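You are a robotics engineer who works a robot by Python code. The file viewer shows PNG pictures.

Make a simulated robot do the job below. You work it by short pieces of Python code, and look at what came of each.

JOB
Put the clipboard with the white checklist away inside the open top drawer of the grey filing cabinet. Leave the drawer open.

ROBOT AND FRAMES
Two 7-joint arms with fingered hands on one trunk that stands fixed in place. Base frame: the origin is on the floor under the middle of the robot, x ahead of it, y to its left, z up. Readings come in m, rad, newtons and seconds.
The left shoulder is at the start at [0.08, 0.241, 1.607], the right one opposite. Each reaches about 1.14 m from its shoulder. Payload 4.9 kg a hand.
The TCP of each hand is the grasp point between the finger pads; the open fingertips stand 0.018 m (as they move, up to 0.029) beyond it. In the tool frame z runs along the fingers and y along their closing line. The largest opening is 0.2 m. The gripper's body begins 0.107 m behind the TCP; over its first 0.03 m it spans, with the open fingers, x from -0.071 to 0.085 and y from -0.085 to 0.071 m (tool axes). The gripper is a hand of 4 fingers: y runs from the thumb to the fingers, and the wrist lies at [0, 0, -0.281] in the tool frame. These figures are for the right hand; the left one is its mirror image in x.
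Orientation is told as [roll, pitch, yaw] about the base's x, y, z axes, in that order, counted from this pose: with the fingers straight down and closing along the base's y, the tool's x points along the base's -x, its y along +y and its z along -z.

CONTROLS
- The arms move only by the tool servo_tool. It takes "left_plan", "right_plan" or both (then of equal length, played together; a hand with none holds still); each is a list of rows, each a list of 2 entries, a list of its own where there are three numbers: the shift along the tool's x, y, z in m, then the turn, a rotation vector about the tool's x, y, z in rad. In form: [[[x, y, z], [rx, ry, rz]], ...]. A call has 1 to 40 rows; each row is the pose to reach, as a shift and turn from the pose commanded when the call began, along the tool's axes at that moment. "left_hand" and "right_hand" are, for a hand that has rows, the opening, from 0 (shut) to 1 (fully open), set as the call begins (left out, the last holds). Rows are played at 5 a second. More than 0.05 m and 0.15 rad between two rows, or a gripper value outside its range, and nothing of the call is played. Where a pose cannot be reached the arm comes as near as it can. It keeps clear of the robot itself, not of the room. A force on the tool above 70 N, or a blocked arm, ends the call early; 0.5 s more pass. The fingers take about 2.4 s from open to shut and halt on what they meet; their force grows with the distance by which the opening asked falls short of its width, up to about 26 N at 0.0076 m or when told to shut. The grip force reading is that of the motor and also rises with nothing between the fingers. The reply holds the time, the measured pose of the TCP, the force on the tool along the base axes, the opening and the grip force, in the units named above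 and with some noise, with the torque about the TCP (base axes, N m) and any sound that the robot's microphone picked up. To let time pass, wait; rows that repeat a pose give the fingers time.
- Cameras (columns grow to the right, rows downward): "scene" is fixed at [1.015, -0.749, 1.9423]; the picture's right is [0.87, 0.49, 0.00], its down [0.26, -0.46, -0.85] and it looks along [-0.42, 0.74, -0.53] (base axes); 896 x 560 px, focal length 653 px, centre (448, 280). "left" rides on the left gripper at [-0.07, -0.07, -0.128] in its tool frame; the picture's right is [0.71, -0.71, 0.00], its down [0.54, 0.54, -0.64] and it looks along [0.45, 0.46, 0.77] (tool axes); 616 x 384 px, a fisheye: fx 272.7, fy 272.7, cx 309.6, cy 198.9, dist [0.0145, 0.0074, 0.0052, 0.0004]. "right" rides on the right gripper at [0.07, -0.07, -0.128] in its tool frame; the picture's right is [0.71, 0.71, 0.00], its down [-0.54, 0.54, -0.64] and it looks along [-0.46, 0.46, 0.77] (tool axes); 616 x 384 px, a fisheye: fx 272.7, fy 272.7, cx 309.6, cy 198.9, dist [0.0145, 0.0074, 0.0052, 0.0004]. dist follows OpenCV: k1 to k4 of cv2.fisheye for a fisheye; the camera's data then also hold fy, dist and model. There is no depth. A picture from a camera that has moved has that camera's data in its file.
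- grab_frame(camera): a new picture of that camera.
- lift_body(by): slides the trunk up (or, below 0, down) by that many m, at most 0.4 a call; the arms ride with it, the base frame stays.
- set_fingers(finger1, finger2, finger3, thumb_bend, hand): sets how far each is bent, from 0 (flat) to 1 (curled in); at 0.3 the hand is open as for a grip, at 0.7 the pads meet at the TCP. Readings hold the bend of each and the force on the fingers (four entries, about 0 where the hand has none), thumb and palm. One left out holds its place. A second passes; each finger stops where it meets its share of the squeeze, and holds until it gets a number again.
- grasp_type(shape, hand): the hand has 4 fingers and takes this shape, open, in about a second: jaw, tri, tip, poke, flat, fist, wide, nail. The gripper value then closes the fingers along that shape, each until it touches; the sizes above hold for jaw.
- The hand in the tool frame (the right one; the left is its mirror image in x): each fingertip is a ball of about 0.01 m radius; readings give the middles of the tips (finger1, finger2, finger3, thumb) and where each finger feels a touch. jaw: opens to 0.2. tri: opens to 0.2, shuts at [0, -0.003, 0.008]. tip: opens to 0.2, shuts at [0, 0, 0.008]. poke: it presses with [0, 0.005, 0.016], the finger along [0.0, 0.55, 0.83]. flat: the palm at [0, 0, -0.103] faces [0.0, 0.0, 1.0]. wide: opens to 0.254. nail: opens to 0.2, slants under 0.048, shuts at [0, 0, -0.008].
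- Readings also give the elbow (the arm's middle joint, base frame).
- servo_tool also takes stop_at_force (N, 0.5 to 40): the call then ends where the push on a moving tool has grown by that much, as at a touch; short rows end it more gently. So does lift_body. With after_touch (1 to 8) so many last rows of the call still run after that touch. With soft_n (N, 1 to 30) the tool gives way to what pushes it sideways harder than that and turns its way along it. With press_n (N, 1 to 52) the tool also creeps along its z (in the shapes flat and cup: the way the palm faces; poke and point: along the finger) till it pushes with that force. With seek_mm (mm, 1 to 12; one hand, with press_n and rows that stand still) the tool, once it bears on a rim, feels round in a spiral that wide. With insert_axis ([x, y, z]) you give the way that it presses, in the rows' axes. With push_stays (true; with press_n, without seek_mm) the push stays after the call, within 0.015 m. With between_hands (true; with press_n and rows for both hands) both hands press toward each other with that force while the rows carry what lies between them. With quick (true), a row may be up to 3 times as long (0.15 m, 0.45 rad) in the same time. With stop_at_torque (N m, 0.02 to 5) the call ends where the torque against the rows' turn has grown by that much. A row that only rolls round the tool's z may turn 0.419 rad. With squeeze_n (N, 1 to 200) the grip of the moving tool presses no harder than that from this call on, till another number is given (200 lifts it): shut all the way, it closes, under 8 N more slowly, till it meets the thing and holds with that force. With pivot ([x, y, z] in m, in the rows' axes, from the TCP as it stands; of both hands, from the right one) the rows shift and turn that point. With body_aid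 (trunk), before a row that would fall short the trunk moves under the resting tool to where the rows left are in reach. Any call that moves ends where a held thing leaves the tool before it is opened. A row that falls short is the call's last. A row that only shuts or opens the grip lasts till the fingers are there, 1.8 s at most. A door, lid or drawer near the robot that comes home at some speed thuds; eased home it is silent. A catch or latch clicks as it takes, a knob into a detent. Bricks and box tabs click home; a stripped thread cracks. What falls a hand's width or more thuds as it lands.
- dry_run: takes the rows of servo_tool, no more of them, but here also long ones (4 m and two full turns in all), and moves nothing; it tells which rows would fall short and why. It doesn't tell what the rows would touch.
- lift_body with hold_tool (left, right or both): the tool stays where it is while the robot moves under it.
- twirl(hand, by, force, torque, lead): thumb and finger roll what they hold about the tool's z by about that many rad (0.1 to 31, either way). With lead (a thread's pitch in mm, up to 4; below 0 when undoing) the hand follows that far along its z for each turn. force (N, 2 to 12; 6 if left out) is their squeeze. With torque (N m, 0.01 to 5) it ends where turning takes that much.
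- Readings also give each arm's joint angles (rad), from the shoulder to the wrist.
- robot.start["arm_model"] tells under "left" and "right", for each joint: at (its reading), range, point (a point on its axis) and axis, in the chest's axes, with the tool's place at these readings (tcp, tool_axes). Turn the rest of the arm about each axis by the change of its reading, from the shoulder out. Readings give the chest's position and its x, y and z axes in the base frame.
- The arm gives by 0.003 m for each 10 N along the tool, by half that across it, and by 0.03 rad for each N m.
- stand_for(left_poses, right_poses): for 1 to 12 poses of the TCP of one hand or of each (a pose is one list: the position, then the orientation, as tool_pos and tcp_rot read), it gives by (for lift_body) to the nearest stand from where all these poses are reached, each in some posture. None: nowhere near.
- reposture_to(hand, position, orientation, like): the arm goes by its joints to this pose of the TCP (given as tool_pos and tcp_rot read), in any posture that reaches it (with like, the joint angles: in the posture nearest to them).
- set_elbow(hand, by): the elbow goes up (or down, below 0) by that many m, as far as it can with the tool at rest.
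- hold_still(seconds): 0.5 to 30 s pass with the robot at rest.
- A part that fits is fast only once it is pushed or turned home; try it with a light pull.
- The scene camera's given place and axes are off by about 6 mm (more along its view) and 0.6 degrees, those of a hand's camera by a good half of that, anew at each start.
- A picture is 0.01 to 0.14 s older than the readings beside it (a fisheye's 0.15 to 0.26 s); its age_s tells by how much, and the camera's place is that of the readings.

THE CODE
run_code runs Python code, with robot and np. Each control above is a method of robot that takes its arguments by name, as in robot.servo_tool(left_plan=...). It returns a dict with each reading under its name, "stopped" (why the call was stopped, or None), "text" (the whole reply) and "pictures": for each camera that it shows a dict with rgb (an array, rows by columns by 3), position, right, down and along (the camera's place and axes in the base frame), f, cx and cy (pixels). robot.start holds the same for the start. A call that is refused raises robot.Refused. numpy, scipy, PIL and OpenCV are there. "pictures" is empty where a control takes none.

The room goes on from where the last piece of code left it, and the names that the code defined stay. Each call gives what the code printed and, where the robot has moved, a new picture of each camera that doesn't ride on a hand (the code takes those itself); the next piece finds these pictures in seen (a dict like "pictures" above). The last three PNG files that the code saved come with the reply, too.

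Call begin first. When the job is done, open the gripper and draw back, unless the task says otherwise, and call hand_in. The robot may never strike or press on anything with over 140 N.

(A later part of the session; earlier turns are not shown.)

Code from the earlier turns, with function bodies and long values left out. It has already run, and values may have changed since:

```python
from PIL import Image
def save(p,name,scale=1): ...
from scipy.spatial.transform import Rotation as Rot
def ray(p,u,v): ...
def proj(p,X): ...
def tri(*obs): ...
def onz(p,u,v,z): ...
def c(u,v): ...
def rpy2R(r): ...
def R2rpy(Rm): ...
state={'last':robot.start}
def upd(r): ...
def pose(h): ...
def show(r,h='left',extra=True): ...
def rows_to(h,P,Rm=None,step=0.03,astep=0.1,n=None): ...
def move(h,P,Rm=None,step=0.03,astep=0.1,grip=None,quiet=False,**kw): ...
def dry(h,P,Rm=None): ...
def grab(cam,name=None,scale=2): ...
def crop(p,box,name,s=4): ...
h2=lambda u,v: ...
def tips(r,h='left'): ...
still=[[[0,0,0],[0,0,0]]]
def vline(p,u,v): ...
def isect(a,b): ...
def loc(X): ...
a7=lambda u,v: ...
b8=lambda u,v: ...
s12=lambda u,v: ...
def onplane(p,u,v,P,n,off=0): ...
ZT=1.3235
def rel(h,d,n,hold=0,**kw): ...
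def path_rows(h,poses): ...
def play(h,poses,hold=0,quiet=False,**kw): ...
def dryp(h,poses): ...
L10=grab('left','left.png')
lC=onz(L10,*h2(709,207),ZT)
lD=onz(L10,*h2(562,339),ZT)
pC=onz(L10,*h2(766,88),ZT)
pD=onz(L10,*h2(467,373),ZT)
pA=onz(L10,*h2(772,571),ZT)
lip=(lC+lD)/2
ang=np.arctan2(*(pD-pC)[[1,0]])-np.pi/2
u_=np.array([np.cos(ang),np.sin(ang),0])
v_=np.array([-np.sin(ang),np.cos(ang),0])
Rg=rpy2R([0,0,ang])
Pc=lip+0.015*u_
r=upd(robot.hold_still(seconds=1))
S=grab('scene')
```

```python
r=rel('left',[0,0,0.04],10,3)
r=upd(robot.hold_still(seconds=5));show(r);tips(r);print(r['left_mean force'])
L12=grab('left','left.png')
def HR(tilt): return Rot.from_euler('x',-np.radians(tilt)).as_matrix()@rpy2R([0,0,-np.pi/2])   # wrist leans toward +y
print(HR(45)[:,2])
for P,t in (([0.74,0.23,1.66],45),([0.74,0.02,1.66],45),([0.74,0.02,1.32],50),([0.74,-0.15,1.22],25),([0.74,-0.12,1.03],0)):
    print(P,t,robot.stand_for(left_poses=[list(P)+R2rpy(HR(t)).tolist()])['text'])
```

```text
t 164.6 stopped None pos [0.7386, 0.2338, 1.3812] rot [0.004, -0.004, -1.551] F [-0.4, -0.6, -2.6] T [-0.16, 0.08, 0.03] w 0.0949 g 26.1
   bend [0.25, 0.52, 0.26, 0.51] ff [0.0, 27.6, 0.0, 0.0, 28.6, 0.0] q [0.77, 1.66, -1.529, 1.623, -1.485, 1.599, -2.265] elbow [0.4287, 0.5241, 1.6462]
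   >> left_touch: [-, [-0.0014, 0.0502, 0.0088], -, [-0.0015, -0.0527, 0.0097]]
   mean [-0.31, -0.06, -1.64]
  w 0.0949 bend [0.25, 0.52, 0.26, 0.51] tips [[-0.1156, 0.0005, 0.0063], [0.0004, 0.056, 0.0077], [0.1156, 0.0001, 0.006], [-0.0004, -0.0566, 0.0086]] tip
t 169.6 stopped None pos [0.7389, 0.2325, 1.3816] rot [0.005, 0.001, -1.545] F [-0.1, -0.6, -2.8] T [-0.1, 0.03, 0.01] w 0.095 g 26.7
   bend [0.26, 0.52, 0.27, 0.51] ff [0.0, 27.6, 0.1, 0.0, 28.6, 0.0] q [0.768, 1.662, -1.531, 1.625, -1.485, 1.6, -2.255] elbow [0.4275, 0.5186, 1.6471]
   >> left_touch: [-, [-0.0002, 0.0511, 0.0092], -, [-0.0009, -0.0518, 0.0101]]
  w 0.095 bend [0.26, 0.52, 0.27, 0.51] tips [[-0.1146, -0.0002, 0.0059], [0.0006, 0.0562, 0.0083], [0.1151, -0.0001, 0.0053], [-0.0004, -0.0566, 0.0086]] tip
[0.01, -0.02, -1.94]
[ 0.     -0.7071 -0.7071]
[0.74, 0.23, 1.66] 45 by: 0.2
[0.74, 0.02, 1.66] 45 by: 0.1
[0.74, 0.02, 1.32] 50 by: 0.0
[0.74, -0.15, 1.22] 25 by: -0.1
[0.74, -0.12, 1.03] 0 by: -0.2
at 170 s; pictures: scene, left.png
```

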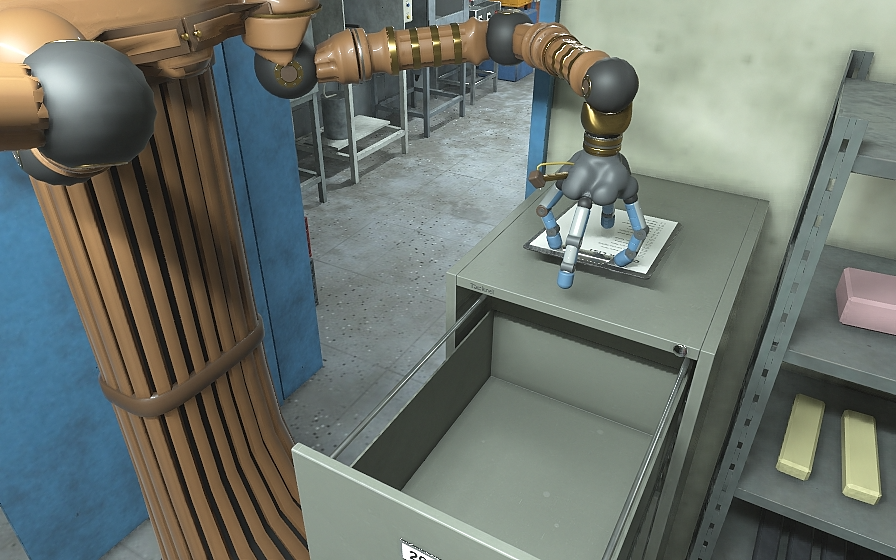

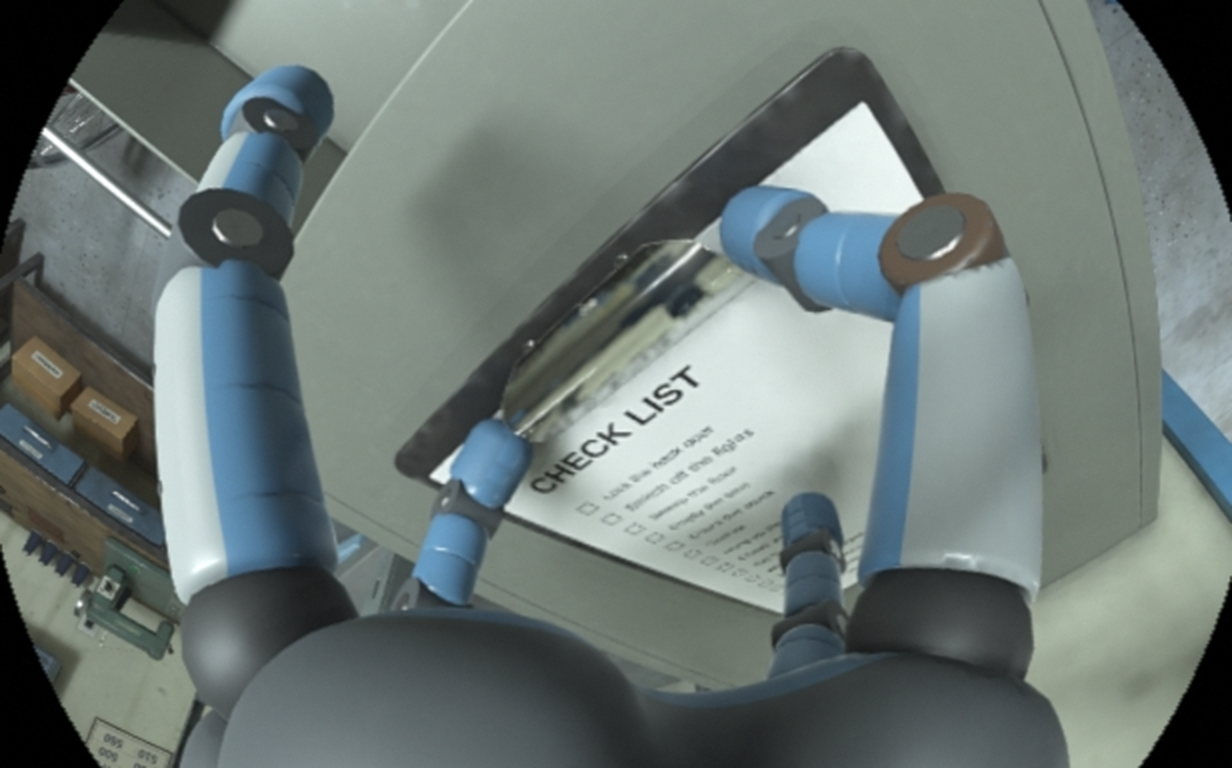

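```python
r=upd(robot.lift_body(by=0.05));show(r)
r=move('left',[0.738,0.235,1.44],HR(12),step=0.006,astep=0.025)
r=upd(robot.lift_body(by=0.05));show(r)
r=move('left',[0.738,0.235,1.50],HR(24),step=0.006,astep=0.025)
r=upd(robot.hold_still(seconds=1));show(r);tips(r);print(r['left_mean force'])
L13=grab('left','left.png')
```

```text
t 170.8 stopped None pos [0.7401, 0.2336, 1.4299] rot [0.004, -0.001, -1.545] F [-0.6, -0.8, -1.9] T [-0.16, 0.04, 0.04] w 0.095 g 25.7
   bend [0.26, 0.52, 0.27, 0.51] ff [0.1, 28.4, 0.0, 0.1, 28.7, 0.0] q [0.768, 1.656, -1.525, 1.623, -1.489, 1.606, -2.257] elbow [0.4294, 0.5222, 1.6969]
   >> left_touch: [-, [-0.0014, 0.0508, 0.0081], -, [-0.0016, -0.0517, 0.0096]]
t 173.8 stopped None pos [0.7361, 0.2342, 1.443] rot [0.001, -0.21, -1.574] F [0.3, 0.8, -2.4] T [0.04, -0.1, 0.08] w 0.095 g 26.0
   bend [0.26, 0.52, 0.26, 0.51] ff [0.1, 25.0, 0.0, 0.1, 24.4, 0.1] q [0.852, 1.585, -1.442, 1.623, -1.405, 1.548, -2.363] elbow [0.4068, 0.5482, 1.6651]
   >> left_touch: [-, [-0.001, 0.0502, 0.0073], -, [-0.0001, -0.05, 0.0077]]
t 175.0 stopped None pos [0.7369, 0.2331, 1.4913] rot [-0.002, -0.211, -1.573] F [1.1, -0.7, -1.7] T [-0.12, -0.04, 0.04] w 0.095 g 26.0
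   bend [0.26, 0.52, 0.26, 0.51] ff [0.0, 28.0, 0.0, 0.0, 27.3, 0.0] q [0.848, 1.588, -1.443, 1.62, -1.398, 1.548, -2.363] elbow [0.406, 0.548, 1.7164]
   >> left_touch: [-, [0.0002, 0.0504, 0.0085], -, [-0.0011, -0.051, 0.0089]]
t 177.1 stopped None pos [0.7361, 0.2364, 1.5005] rot [0.005, -0.413, -1.573] F [-0.1, 0.8, -1.5] T [0.05, 0.0, 0.09] w 0.095 g 26.1
   bend [0.26, 0.52, 0.26, 0.51] ff [0.0, 24.7, 0.0, 0.0, 24.4, 0.0] q [0.916, 1.503, -1.372, 1.604, -1.319, 1.499, -2.449] elbow [0.3831, 0.5724, 1.6792]
   >> left_touch: [-, [0.0017, 0.0494, 0.0078], -, [0.0, -0.0493, 0.0085]]
t 178.1 stopped None pos [0.7376, 0.2354, 1.4997] rot [0.005, -0.414, -1.571] F [-0.7, 0.0, -1.6] T [0.01, 0.01, 0.07] w 0.095 g 26.1
   bend [0.26, 0.52, 0.26, 0.51] ff [0.1, 24.5, 0.0, 0.1, 24.4, 0.0] q [0.913, 1.504, -1.372, 1.6, -1.318, 1.501, -2.447] elbow [0.383, 0.5688, 1.679]
   >> left_touch: [-, [0.0002, 0.0504, 0.0082], -, [0.0001, -0.0495, 0.0087]]
  w 0.095 bend [0.26, 0.52, 0.26, 0.51] tips [[-0.1146, -0.0002, 0.0059], [-0.0001, 0.0551, 0.0063], [0.1151, -0.0001, 0.0053], [-0.0004, -0.0566, 0.0086]] tip
[0.1, -0.09, -1.37]
at 178 s; pictures: scene, left.png
```

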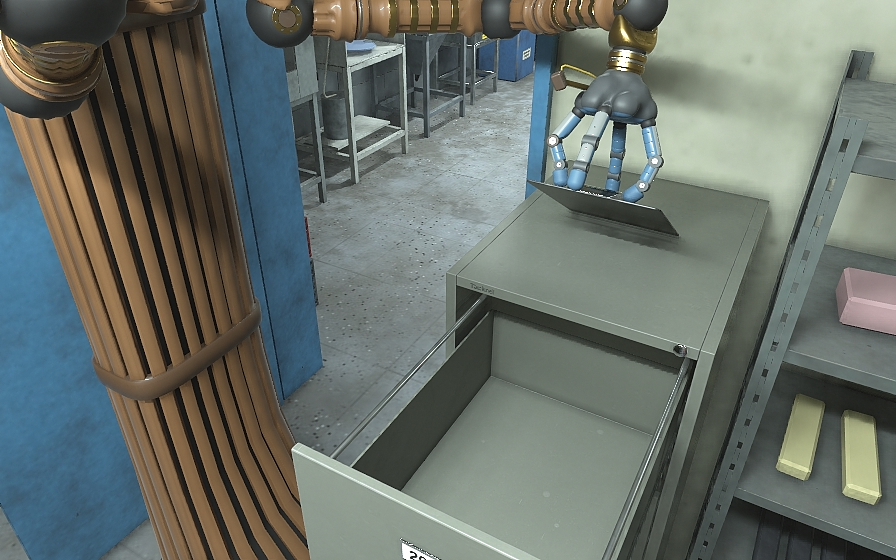

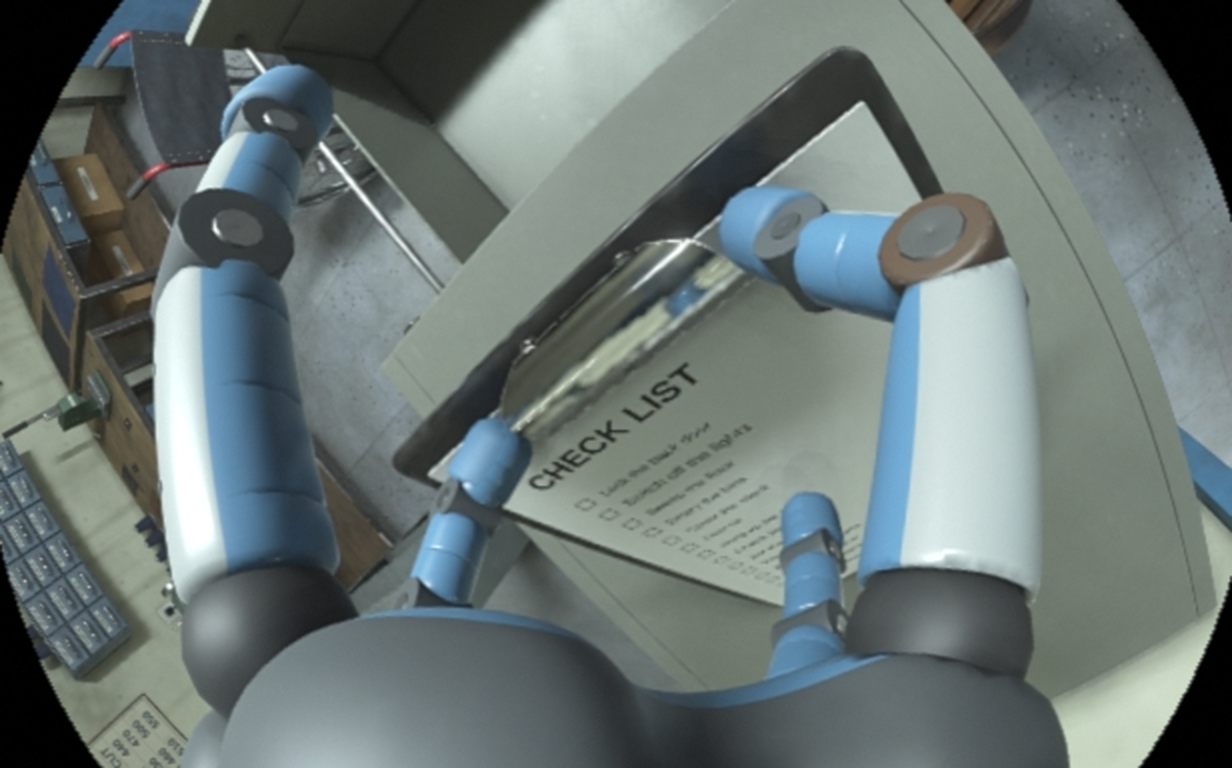

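```python
r=upd(robot.lift_body(by=0.04));show(r)
r=move('left',[0.738,0.225,1.55],HR(36),step=0.006,astep=0.025)
r=upd(robot.lift_body(by=0.03));show(r)
r=move('left',[0.738,0.215,1.595],HR(45),step=0.005,astep=0.025)
r=upd(robot.hold_still(seconds=1));show(r);tips(r);print(r['left_mean force'])
L14=grab('left','left.png')
S=grab('scene');crop(S,(490,30,730,290),'crop.png',4)
```

```text
t 179.2 stopped None pos [0.7389, 0.2354, 1.5391] rot [0.002, -0.415, -1.574] F [0.3, -0.1, -2.1] T [-0.1, 0.06, -0.01] w 0.095 g 25.4
   bend [0.26, 0.52, 0.26, 0.51] ff [0.1, 26.2, 0.0, 0.1, 27.2, 0.0] q [0.915, 1.501, -1.374, 1.6, -1.318, 1.499, -2.45] elbow [0.3856, 0.5687, 1.7213]
   >> left_touch: [-, [-0.001, 0.0498, 0.0098], -, [-0.0007, -0.051, 0.0087]]
t 181.5 stopped None pos [0.736, 0.2255, 1.5514] rot [-0.003, -0.628, -1.566] F [-0.6, 0.3, -1.2] T [0.05, -0.1, 0.02] w 0.095 g 26.2
   bend [0.26, 0.52, 0.26, 0.51] ff [0.0, 24.6, 0.1, 0.0, 24.3, 0.1] q [0.948, 1.407, -1.307, 1.574, -1.225, 1.463, -2.515] elbow [0.3717, 0.5769, 1.6807]
   >> left_touch: [-, [-0.0002, 0.0496, 0.0078], -, [-0.0008, -0.0498, 0.0079]]
t 182.6 stopped None pos [0.7368, 0.225, 1.5807] rot [-0.004, -0.632, -1.566] F [-1.2, -1.2, -2.6] T [-0.09, -0.02, 0.01] w 0.095 g 26.4
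   bend [0.26, 0.52, 0.26, 0.51] ff [0.0, 26.3, 0.1, 0.0, 26.0, 0.0] q [0.948, 1.405, -1.306, 1.574, -1.225, 1.463, -2.515] elbow [0.3719, 0.5787, 1.7099]
   >> left_touch: [-, [-0.001, 0.0498, 0.007], -, [-0.0001, -0.0508, 0.0085]]
t 184.3 stopped None pos [0.7381, 0.2142, 1.5962] rot [0.003, -0.782, -1.57] F [-0.3, -0.4, -2.2] T [0.01, -0.03, -0.02] w 0.095 g 26.1
   bend [0.26, 0.52, 0.26, 0.51] ff [0.0, 25.7, 0.0, 0.0, 25.1, 0.0] q [0.96, 1.342, -1.255, 1.56, -1.159, 1.44, -2.555] elbow [0.3642, 0.5768, 1.6848]
   >> left_touch: [-, [-0.0003, 0.0501, 0.0081], -, [0.0001, -0.0511, 0.0076]]
t 185.3 stopped None pos [0.7378, 0.2142, 1.5965] rot [0.003, -0.782, -1.57] F [-0.1, -0.3, -2.0] T [-0.04, -0.03, 0.0] w 0.095 g 26.3
   bend [0.26, 0.52, 0.26, 0.51] ff [0.0, 25.5, 0.0, 0.0, 25.4, 0.1] q [0.96, 1.342, -1.255, 1.559, -1.157, 1.44, -2.555] elbow [0.3642, 0.5768, 1.6848]
   >> left_touch: [-, [0.0005, 0.0499, 0.0081], -, [0.0004, -0.0509, 0.0078]]
  w 0.095 bend [0.26, 0.52, 0.26, 0.51] tips [[-0.1146, -0.0002, 0.0059], [-0.0002, 0.0561, 0.008], [0.1151, -0.0001, 0.0053], [-0.0004, -0.0566, 0.0086]] tip
[0.3, 0.03, -1.87]
at 185 s; pictures: scene, left.png, crop.png
```

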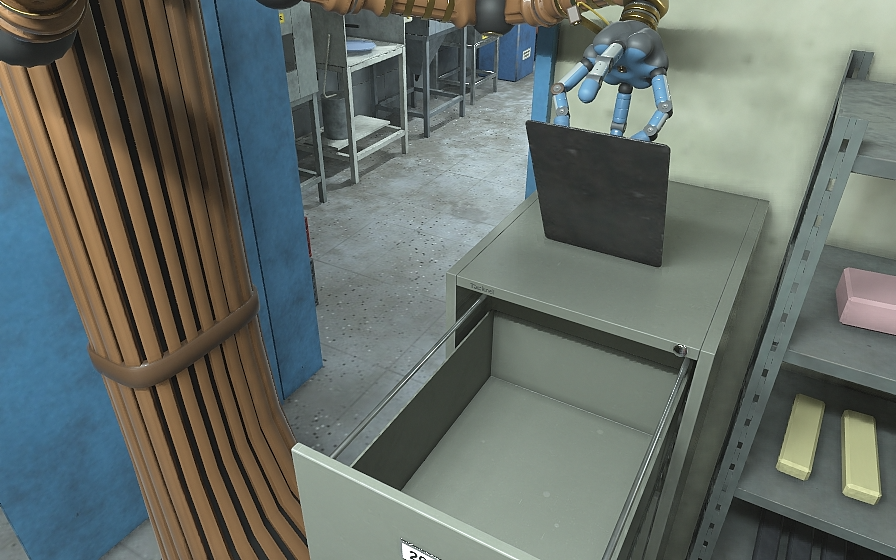

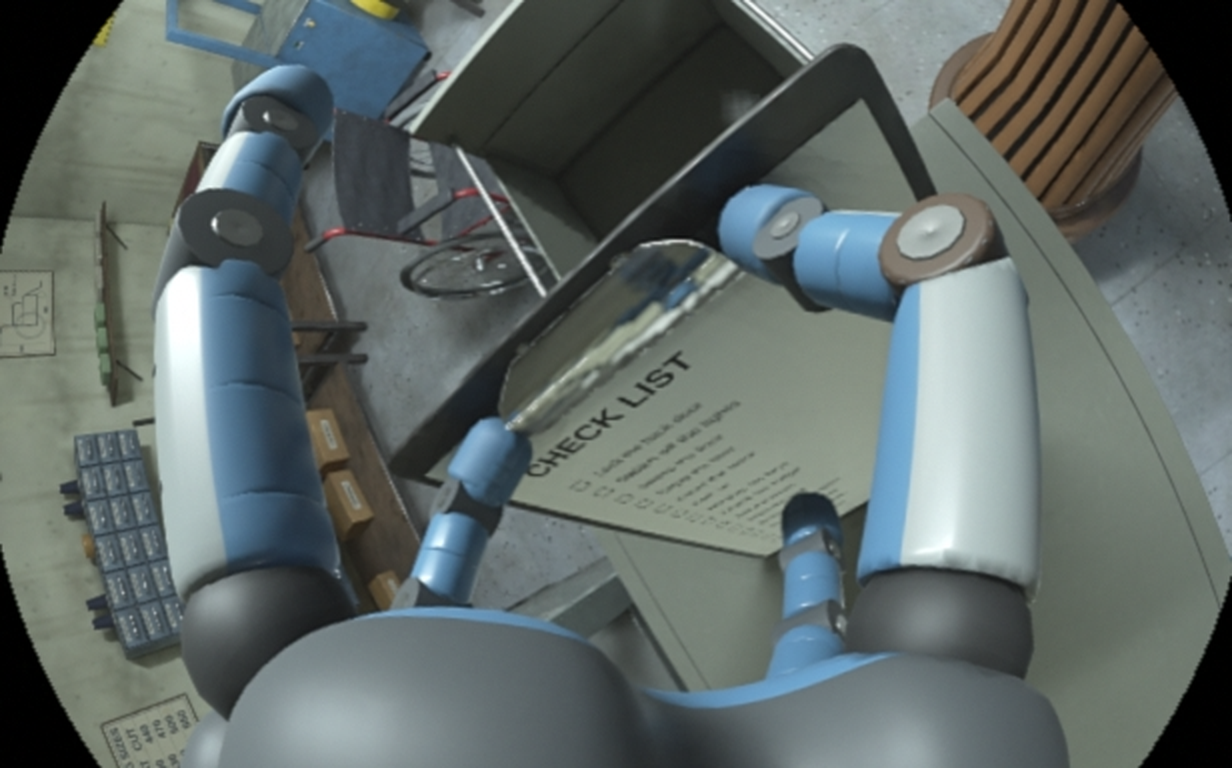

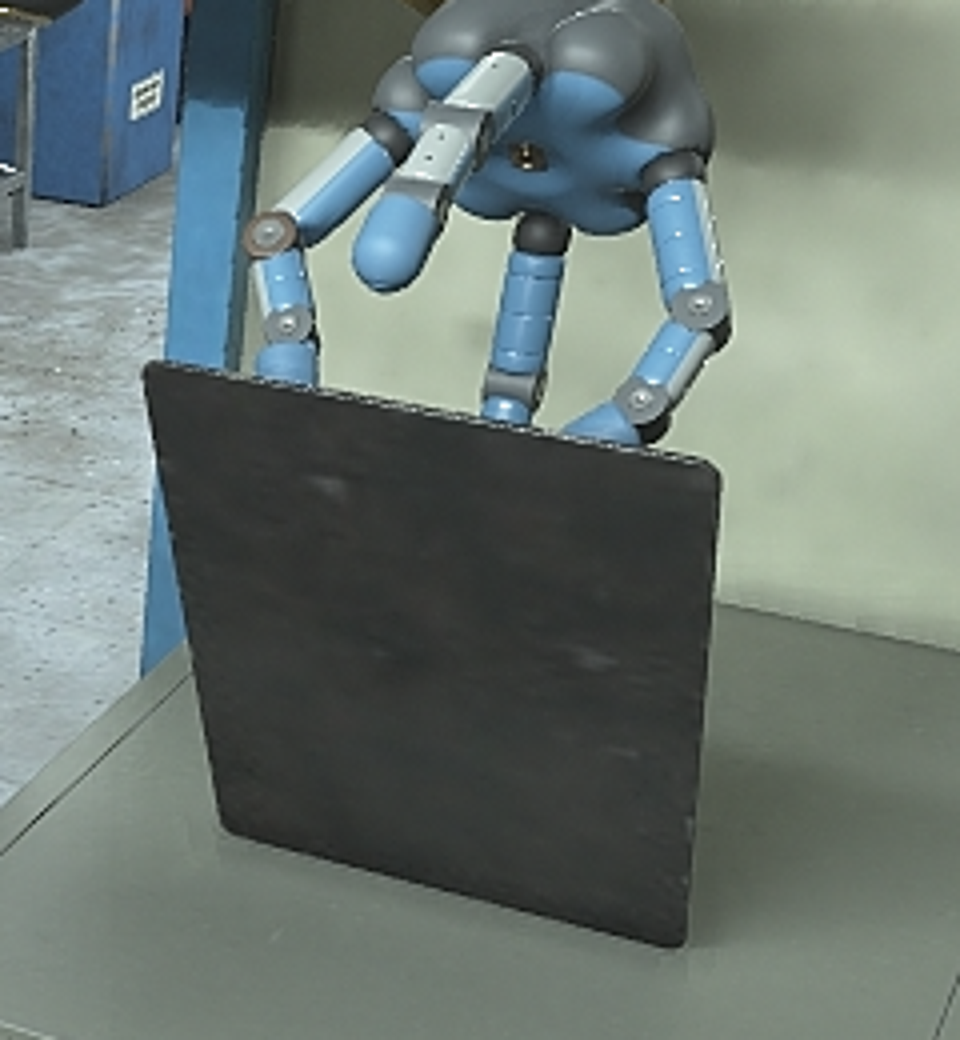

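```python
r=rel('left',[0,0,0.022],8,3)
L15=grab('left')
r=upd(robot.hold_still(seconds=10));show(r);tips(r);print(r['left_mean force'])
L16=grab('left','left.png')
S=grab('scene');crop(S,(490,30,730,290),'crop.png',4)
Image.fromarray(np.vstack([L14['rgb'][230:310,340:440],L15['rgb'][230:310,340:440],L16['rgb'][230:310,340:440]])).resize((500,1200),Image.BICUBIC).save('cmp.png')
```

```text
t 187.6 stopped None pos [0.7375, 0.2147, 1.6177] rot [0.001, -0.784, -1.57] F [-0.3, 0.4, -2.2] T [-0.08, -0.02, 0.01] w 0.095 g 26.2
   bend [0.26, 0.52, 0.26, 0.51] ff [0.0, 26.1, 0.0, 0.1, 25.8, 0.0] q [0.951, 1.367, -1.234, 1.55, -1.138, 1.457, -2.541] elbow [0.3677, 0.5767, 1.693]
   >> left_touch: [-, [-0.0001, 0.0503, 0.008], -, [-0.0003, -0.052, 0.0082]]
   mean [0.37, 0.18, -2.29]
  w 0.095 bend [0.26, 0.52, 0.26, 0.51] tips [[-0.1146, -0.0002, 0.0059], [-0.0002, 0.0561, 0.008], [0.1151, -0.0001, 0.0053], [-0.0004, -0.0566, 0.0086]] tip
t 197.6 stopped None pos [0.7375, 0.2146, 1.6176] rot [0.001, -0.784, -1.568] F [-0.2, -0.2, -1.6] T [-0.04, 0.0, -0.02] w 0.0948 g 26.3
   bend [0.26, 0.52, 0.26, 0.51] ff [0.1, 25.5, 0.1, 0.0, 25.7, 0.0] q [0.951, 1.367, -1.234, 1.552, -1.138, 1.457, -2.541] elbow [0.3677, 0.5767, 1.693]
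   >> left_touch: [-, [-0.0004, 0.05, 0.0079], -, [-0.0003, -0.051, 0.0088]]
  w 0.0948 bend [0.26, 0.52, 0.26, 0.51] tips [[-0.1146, -0.0002, 0.0059], [0.0005, 0.0555, 0.0074], [0.1151, -0.0001, 0.0053], [-0.0004, -0.0566, 0.0086]] tip
[-0.01, 0.02, -2.36]
at 198 s; pictures: scene, left.png, crop.png, cmp.png
```

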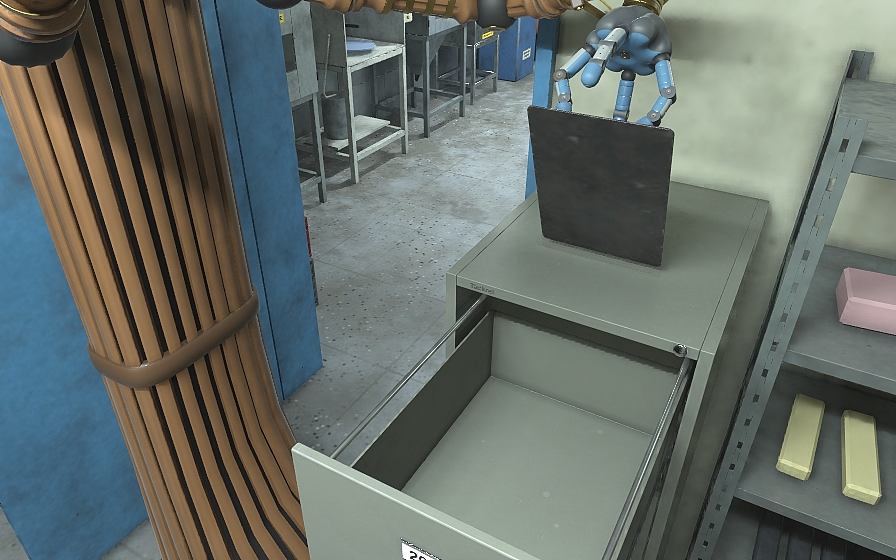

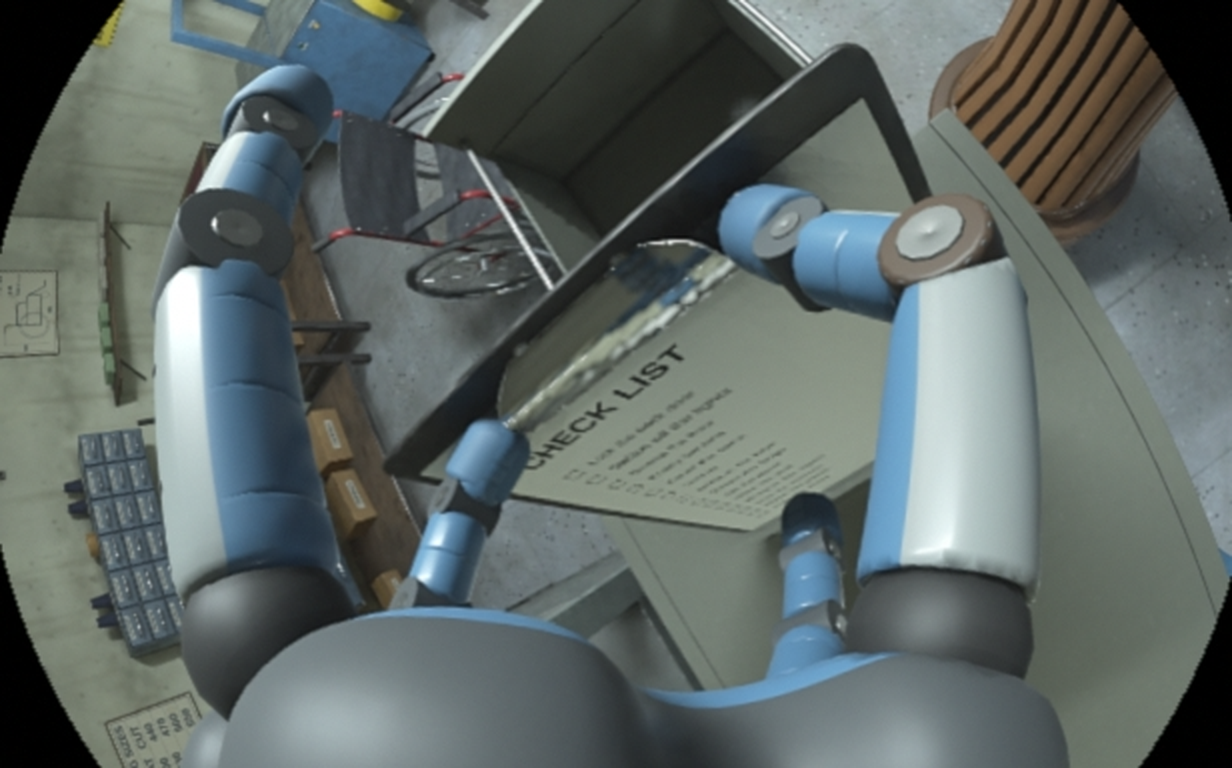

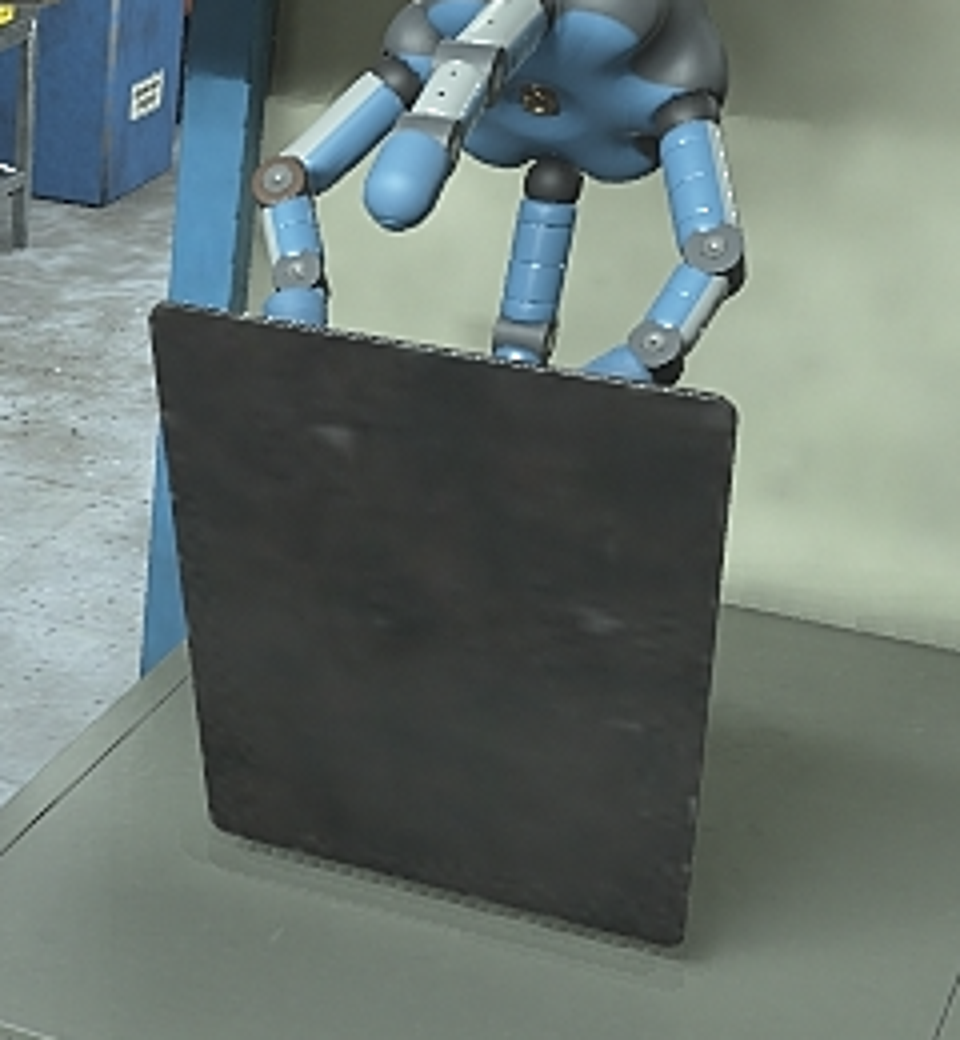

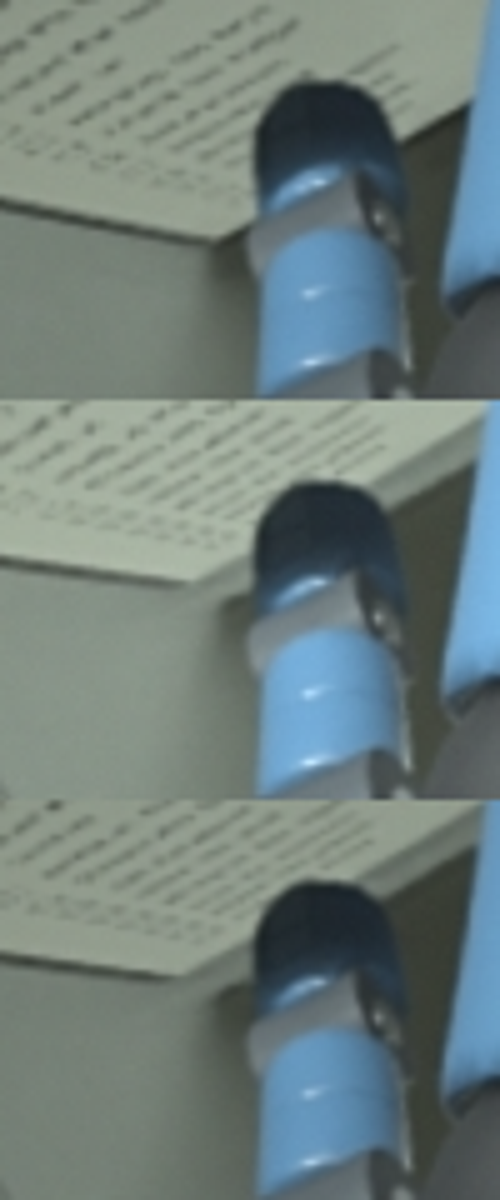

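```python
from scipy.spatial.transform import Slerp
def smooth(h,P,Rm,n):
    p0,R0_=pose(h); sl=Slerp([0,1],Rot.from_matrix([R0_,Rm])); out=[]
    for i in range(1,n+1):
        s=i/n; s=0.7*s*s*(3-2*s)+0.3*s
        out.append((p0+(np.array(P)-p0)*s,sl(s).as_matrix()))
    return out
def clear():
    p,Rm=pose('left'); w=p-0.281*Rm[:,2]; e=np.array(state['last']['left_elbow'])
    pts=[e+(w-e)*t for t in np.linspace(0,1,40)]
    lo=np.array([0.515,0.12,0]);hi=np.array([0.985,0.76,1.322])
    d=min(np.linalg.norm(np.maximum(np.maximum(lo-q,q-hi),0)) for q in pts)
    dr=min(np.hypot(q[0]-0.578,q[2]-1.268) for q in pts)
    print('   wrist',w,'elbow',e,'forearm axis to cabinet %.3f, to rail %.3f'%(d,dr),'chest',state['last']['chest position'])
ps=smooth('left',[0.74,0.20,1.65],HR(45),8)
if 'every row is in reach' in dryp('left',ps)['text']: r=play('left',ps)
ps=smooth('left',[0.745,-0.075,1.65],HR(45),36)
if 'every row is in reach' in dryp('left',ps)['text']: r=play('left',ps,hold=3)
clear()
L17=grab('left','left.png')
```

```text
every row is in reach
left fingertips at the last pose, as now bent (base frame): [[0.739, 0.114, 1.728], [0.795, 0.195, 1.646], [0.74, 0.277, 1.565], [0.682, 0.195, 1.645]]
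t 199.6 stopped None pos [0.7406, 0.1988, 1.6499] rot [0.0, -0.782, -1.576] F [-0.4, -0.5, -2.5] T [-0.09, 0.0, 0.02] w 0.0948 g 26.1
   bend [0.26, 0.52, 0.26, 0.51] ff [0.0, 25.8, 0.1, 0.0, 25.7, 0.0] q [0.916, 1.408, -1.203, 1.538, -1.11, 1.47, -2.505] elbow [0.3836, 0.573, 1.7149]
   >> left_touch: [-, [0.0003, 0.0494, 0.0083], -, [-0.0004, -0.0512, 0.0075]]
   mean None
  w 0.0948 bend [0.26, 0.52, 0.26, 0.51] tips [[-0.1146, -0.0002, 0.0059], [0.0005, 0.0555, 0.0074], [0.1151, -0.0001, 0.0053], [-0.0004, -0.0566, 0.0086]] tip
every row is in reach
left fingertips at the last pose, as now bent (base frame): [[0.744, -0.159, 1.729], [0.8, -0.079, 1.647], [0.744, 0.003, 1.566], [0.687, -0.08, 1.645]]
t 208.3 stopped None pos [0.7433, -0.0747, 1.6509] rot [0.004, -0.788, -1.571] F [0.0, 0.7, -1.5] T [-0.05, -0.02, 0.01] w 0.0947 g 26.2
   bend [0.26, 0.52, 0.26, 0.51] ff [0.0, 25.5, 0.0, 0.0, 25.1, 0.1] q [0.545, 1.466, -1.278, 1.569, -1.257, 1.19, -2.169] elbow [0.4816, 0.4381, 1.7346]
   >> left_touch: [-, [0.0007, 0.0507, 0.0076], -, [0.0003, -0.0513, 0.0084]]
   mean [-0.19, 0.02, -2.53]
  w 0.0947 bend [0.26, 0.52, 0.26, 0.51] tips [[-0.1146, -0.0002, 0.0059], [0.001, 0.0557, 0.0072], [0.1151, -0.0001, 0.0053], [-0.0004, -0.0566, 0.0086]] tip
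   wrist [0.7422 0.1245 1.8491] elbow [0.4816 0.4381 1.7346] forearm axis to cabinet 0.414, to rail 0.476 chest [0.0087, -0.0024, 1.7742]
at 208 s; pictures: scene, left.png
```

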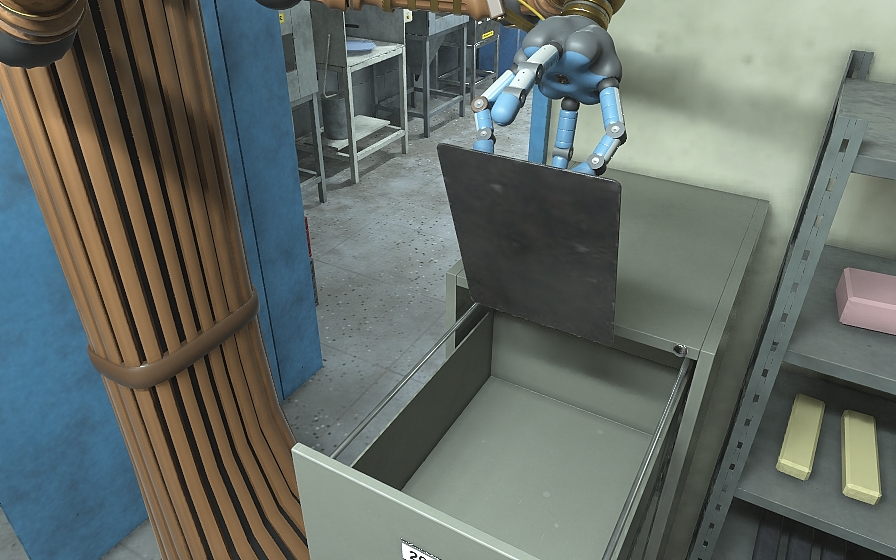

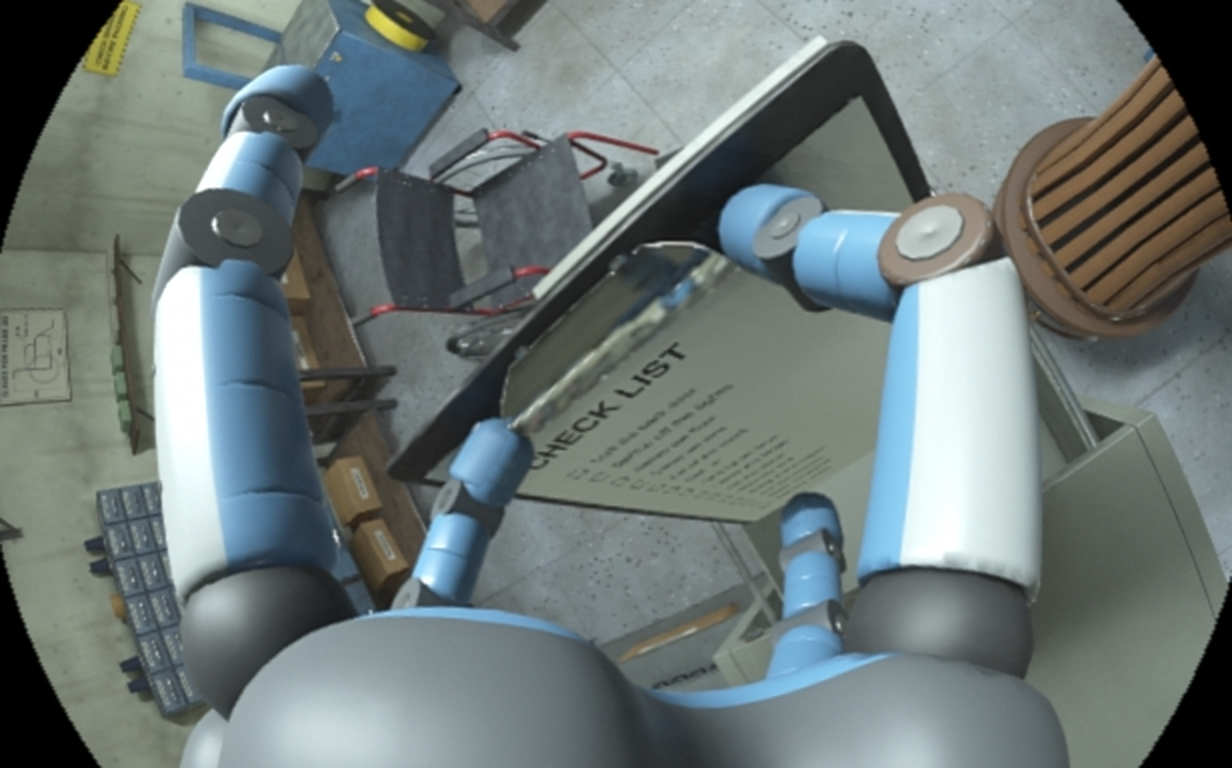

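```python
S=seen['scene']
print('lower right corner',tri((S,612,347),(L17,*h2(751,522))))
E=tri((S,612,347),(L17,*h2(751,522)))[0]
assert E[1]<0.08 and 0.82<E[0]<0.90
ps=smooth('left',[0.745,-0.075,1.52],HR(45),20)
r=play('left',ps,stop_at_force=4);clear()
if r['stopped'] is None:
    r=upd(robot.lift_body(by=-0.16,stop_at_force=4));show(r);clear()
L18=grab('left','left.png')
```

```text
lower right corner (array([0.8517, 0.0105, 1.3634]), [0.0012, 0.0012])
t 214.3 stopped None pos [0.745, -0.0732, 1.5204] rot [-0.006, -0.783, -1.567] F [-0.3, -0.5, -2.8] T [-0.05, 0.01, 0.04] w 0.0947 g 26.0
   bend [0.26, 0.52, 0.26, 0.51] ff [0.1, 25.5, 0.0, 0.0, 25.0, 0.1] q [0.565, 1.323, -1.41, 1.566, -1.351, 1.089, -2.264] elbow [0.4682, 0.4403, 1.6703]
   >> left_touch: [-, [0.0001, 0.0502, 0.0088], -, [0.0, -0.051, 0.0083]]
   mean None
  w 0.0947 bend [0.26, 0.52, 0.26, 0.51] tips [[-0.1146, -0.0002, 0.0059], [0.001, 0.0557, 0.0072], [0.1151, -0.0001, 0.0053], [-0.0004, -0.0566, 0.0086]] tip
   wrist [0.7459 0.125  1.7196] elbow [0.4682 0.4403 1.6703] forearm axis to cabinet 0.351, to rail 0.415 chest [0.0087, -0.0026, 1.7737]
t 225.1 stopped None pos [0.7449, -0.0742, 1.3612] rot [-0.006, -0.783, -1.567] F [0.2, -0.6, -2.0] T [-0.03, -0.01, -0.04] w 0.0948 g 25.9
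   bend [0.26, 0.52, 0.26, 0.51] ff [0.1, 25.5, 0.0, 0.1, 25.3, 0.1] q [0.562, 1.314, -1.405, 1.562, -1.358, 1.093, -2.265] elbow [0.4683, 0.4384, 1.5093]
   >> left_touch: [-, [-0.0003, 0.0499, 0.0078], -, [-0.001, -0.0519, 0.0073]]
   wrist [0.7458 0.124  1.5604] elbow [0.4683 0.4384 1.5093] forearm axis to cabinet 0.193, to rail 0.257 chest [0.0084, -0.0028, 1.6153]
at 225 s; pictures: scene, left.png
```

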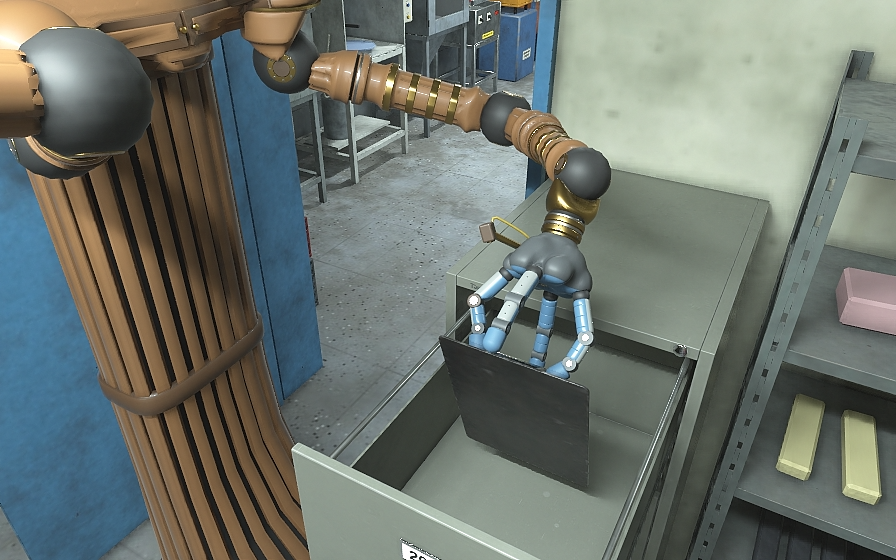

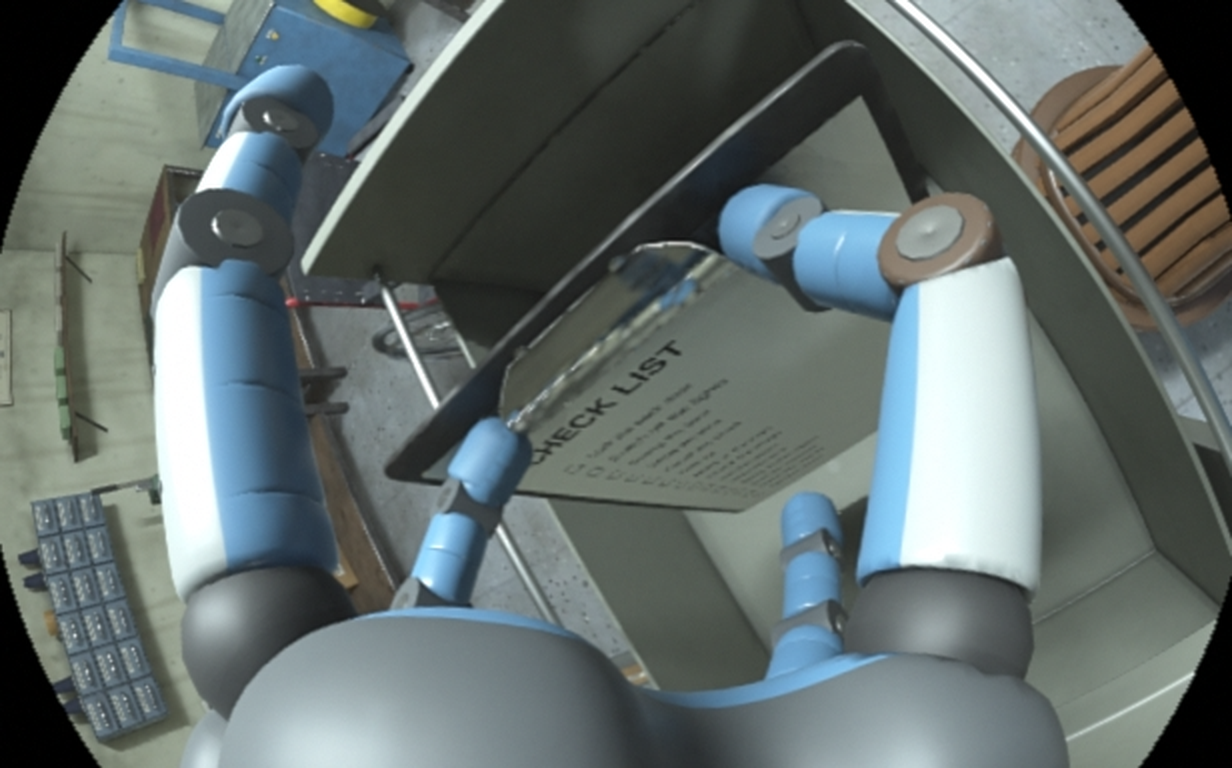

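```python
r=upd(robot.set_elbow(hand='left',by=0.12));show(r);clear();print(r['text'].split('\n')[-1])
r=play('left',smooth('left',[0.745,-0.058,1.325],HR(45),10),stop_at_force=3);clear()
r=move('left',[0.745,-0.058,1.285],HR(45),step=0.0015,stop_at_force=2);clear()
r=upd(robot.hold_still(seconds=1));show(r);print(r['left_mean force'])
L19=grab('left','left.png')
```

```text
t 226.8 stopped None pos [0.7456, -0.0735, 1.3617] rot [-0.006, -0.783, -1.567] F [-0.8, 0.3, -2.8] T [-0.05, -0.01, -0.03] w 0.0947 g 25.8
   bend [0.26, 0.52, 0.26, 0.51] ff [0.0, 25.2, 0.0, 0.0, 24.7, 0.1] q [0.562, 1.634, -1.747, 1.564, -0.93, 0.787, -2.435] elbow [0.479, 0.4438, 1.6326]
   >> left_touch: [-, [-0.0017, 0.0507, 0.0074], -, [0.0005, -0.0508, 0.008]]
   wrist [0.7465 0.1247 1.5609] elbow [0.479  0.4438 1.6326] forearm axis to cabinet 0.239, to rail 0.327 chest [0.0084, -0.0039, 1.6118]
chest axes: [[1.0, 0.0, -0.0051], [0.0, 1.0, 0.0015], [0.0051, -0.0015, 1.0]]
t 229.1 stopped None pos [0.7442, -0.0566, 1.3243] rot [0.003, -0.785, -1.573] F [0.0, -0.2, -1.2] T [-0.04, -0.02, -0.04] w 0.0947 g 26.8
   bend [0.26, 0.52, 0.26, 0.51] ff [0.0, 25.1, 0.0, 0.0, 24.8, 0.0] q [0.586, 1.581, -1.777, 1.564, -0.956, 0.766, -2.484] elbow [0.4768, 0.4569, 1.6125]
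   >> left_touch: [-, [0.0003, 0.0503, 0.0075], -, [-0.0003, -0.0507, 0.0085]]
   mean None
  w 0.0947 bend [0.26, 0.52, 0.26, 0.51] tips [[-0.1146, -0.0002, 0.0059], [-0.0002, 0.056, 0.0059], [0.1151, -0.0001, 0.0053], [-0.0004, -0.0566, 0.0086]] tip
   wrist [0.7438 0.142  1.5231] elbow [0.4768 0.4569 1.6125] forearm axis to cabinet 0.201, to rail 0.295 chest [0.0088, -0.0036, 1.6149]
t 235.3 stopped stopped in row 27 (left hand): the force on the tool changed by as much as was asked; the commanded pose now lies on the row's line, as far along as the tool got pos [0.7456, -0.0598, 1.2863] rot [0.001, -0.785, -1.571] F [-1.2, -0.8, -0.7] T [-0.05, 0.05, 0.05] w 0.0948 g 26.0
   bend [0.26, 0.52, 0.26, 0.51] ff [0.0, 24.9, 0.1, 0.0, 25.3, 0.0] q [0.574, 1.525, -1.803, 1.534, -0.986, 0.747, -2.51] elbow [0.475, 0.4481, 1.5831]
   >> left_touch: [-, [-0.0007, 0.05, 0.0079], -, [0.0004, -0.0511, 0.0071]]
   wrist [0.7454 0.1388 1.4851] elbow [0.475  0.4481 1.5831] forearm axis to cabinet 0.163, to rail 0.261 chest [0.0075, -0.0013, 1.6142]
t 236.3 stopped None pos [0.7453, -0.0599, 1.2866] rot [0.003, -0.785, -1.573] F [0.6, 0.4, -2.2] T [-0.03, -0.01, 0.03] w 0.0947 g 26.0
   bend [0.26, 0.52, 0.26, 0.51] ff [0.0, 25.0, 0.0, 0.1, 24.9, 0.1] q [0.574, 1.527, -1.803, 1.538, -0.986, 0.745, -2.508] elbow [0.475, 0.4481, 1.5831]
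   >> left_touch: [-, [-0.0002, 0.0506, 0.0076], -, [0.0008, -0.0509, 0.0081]]
[-0.09, -0.14, -1.75]
at 236 s; pictures: scene, left.png
```

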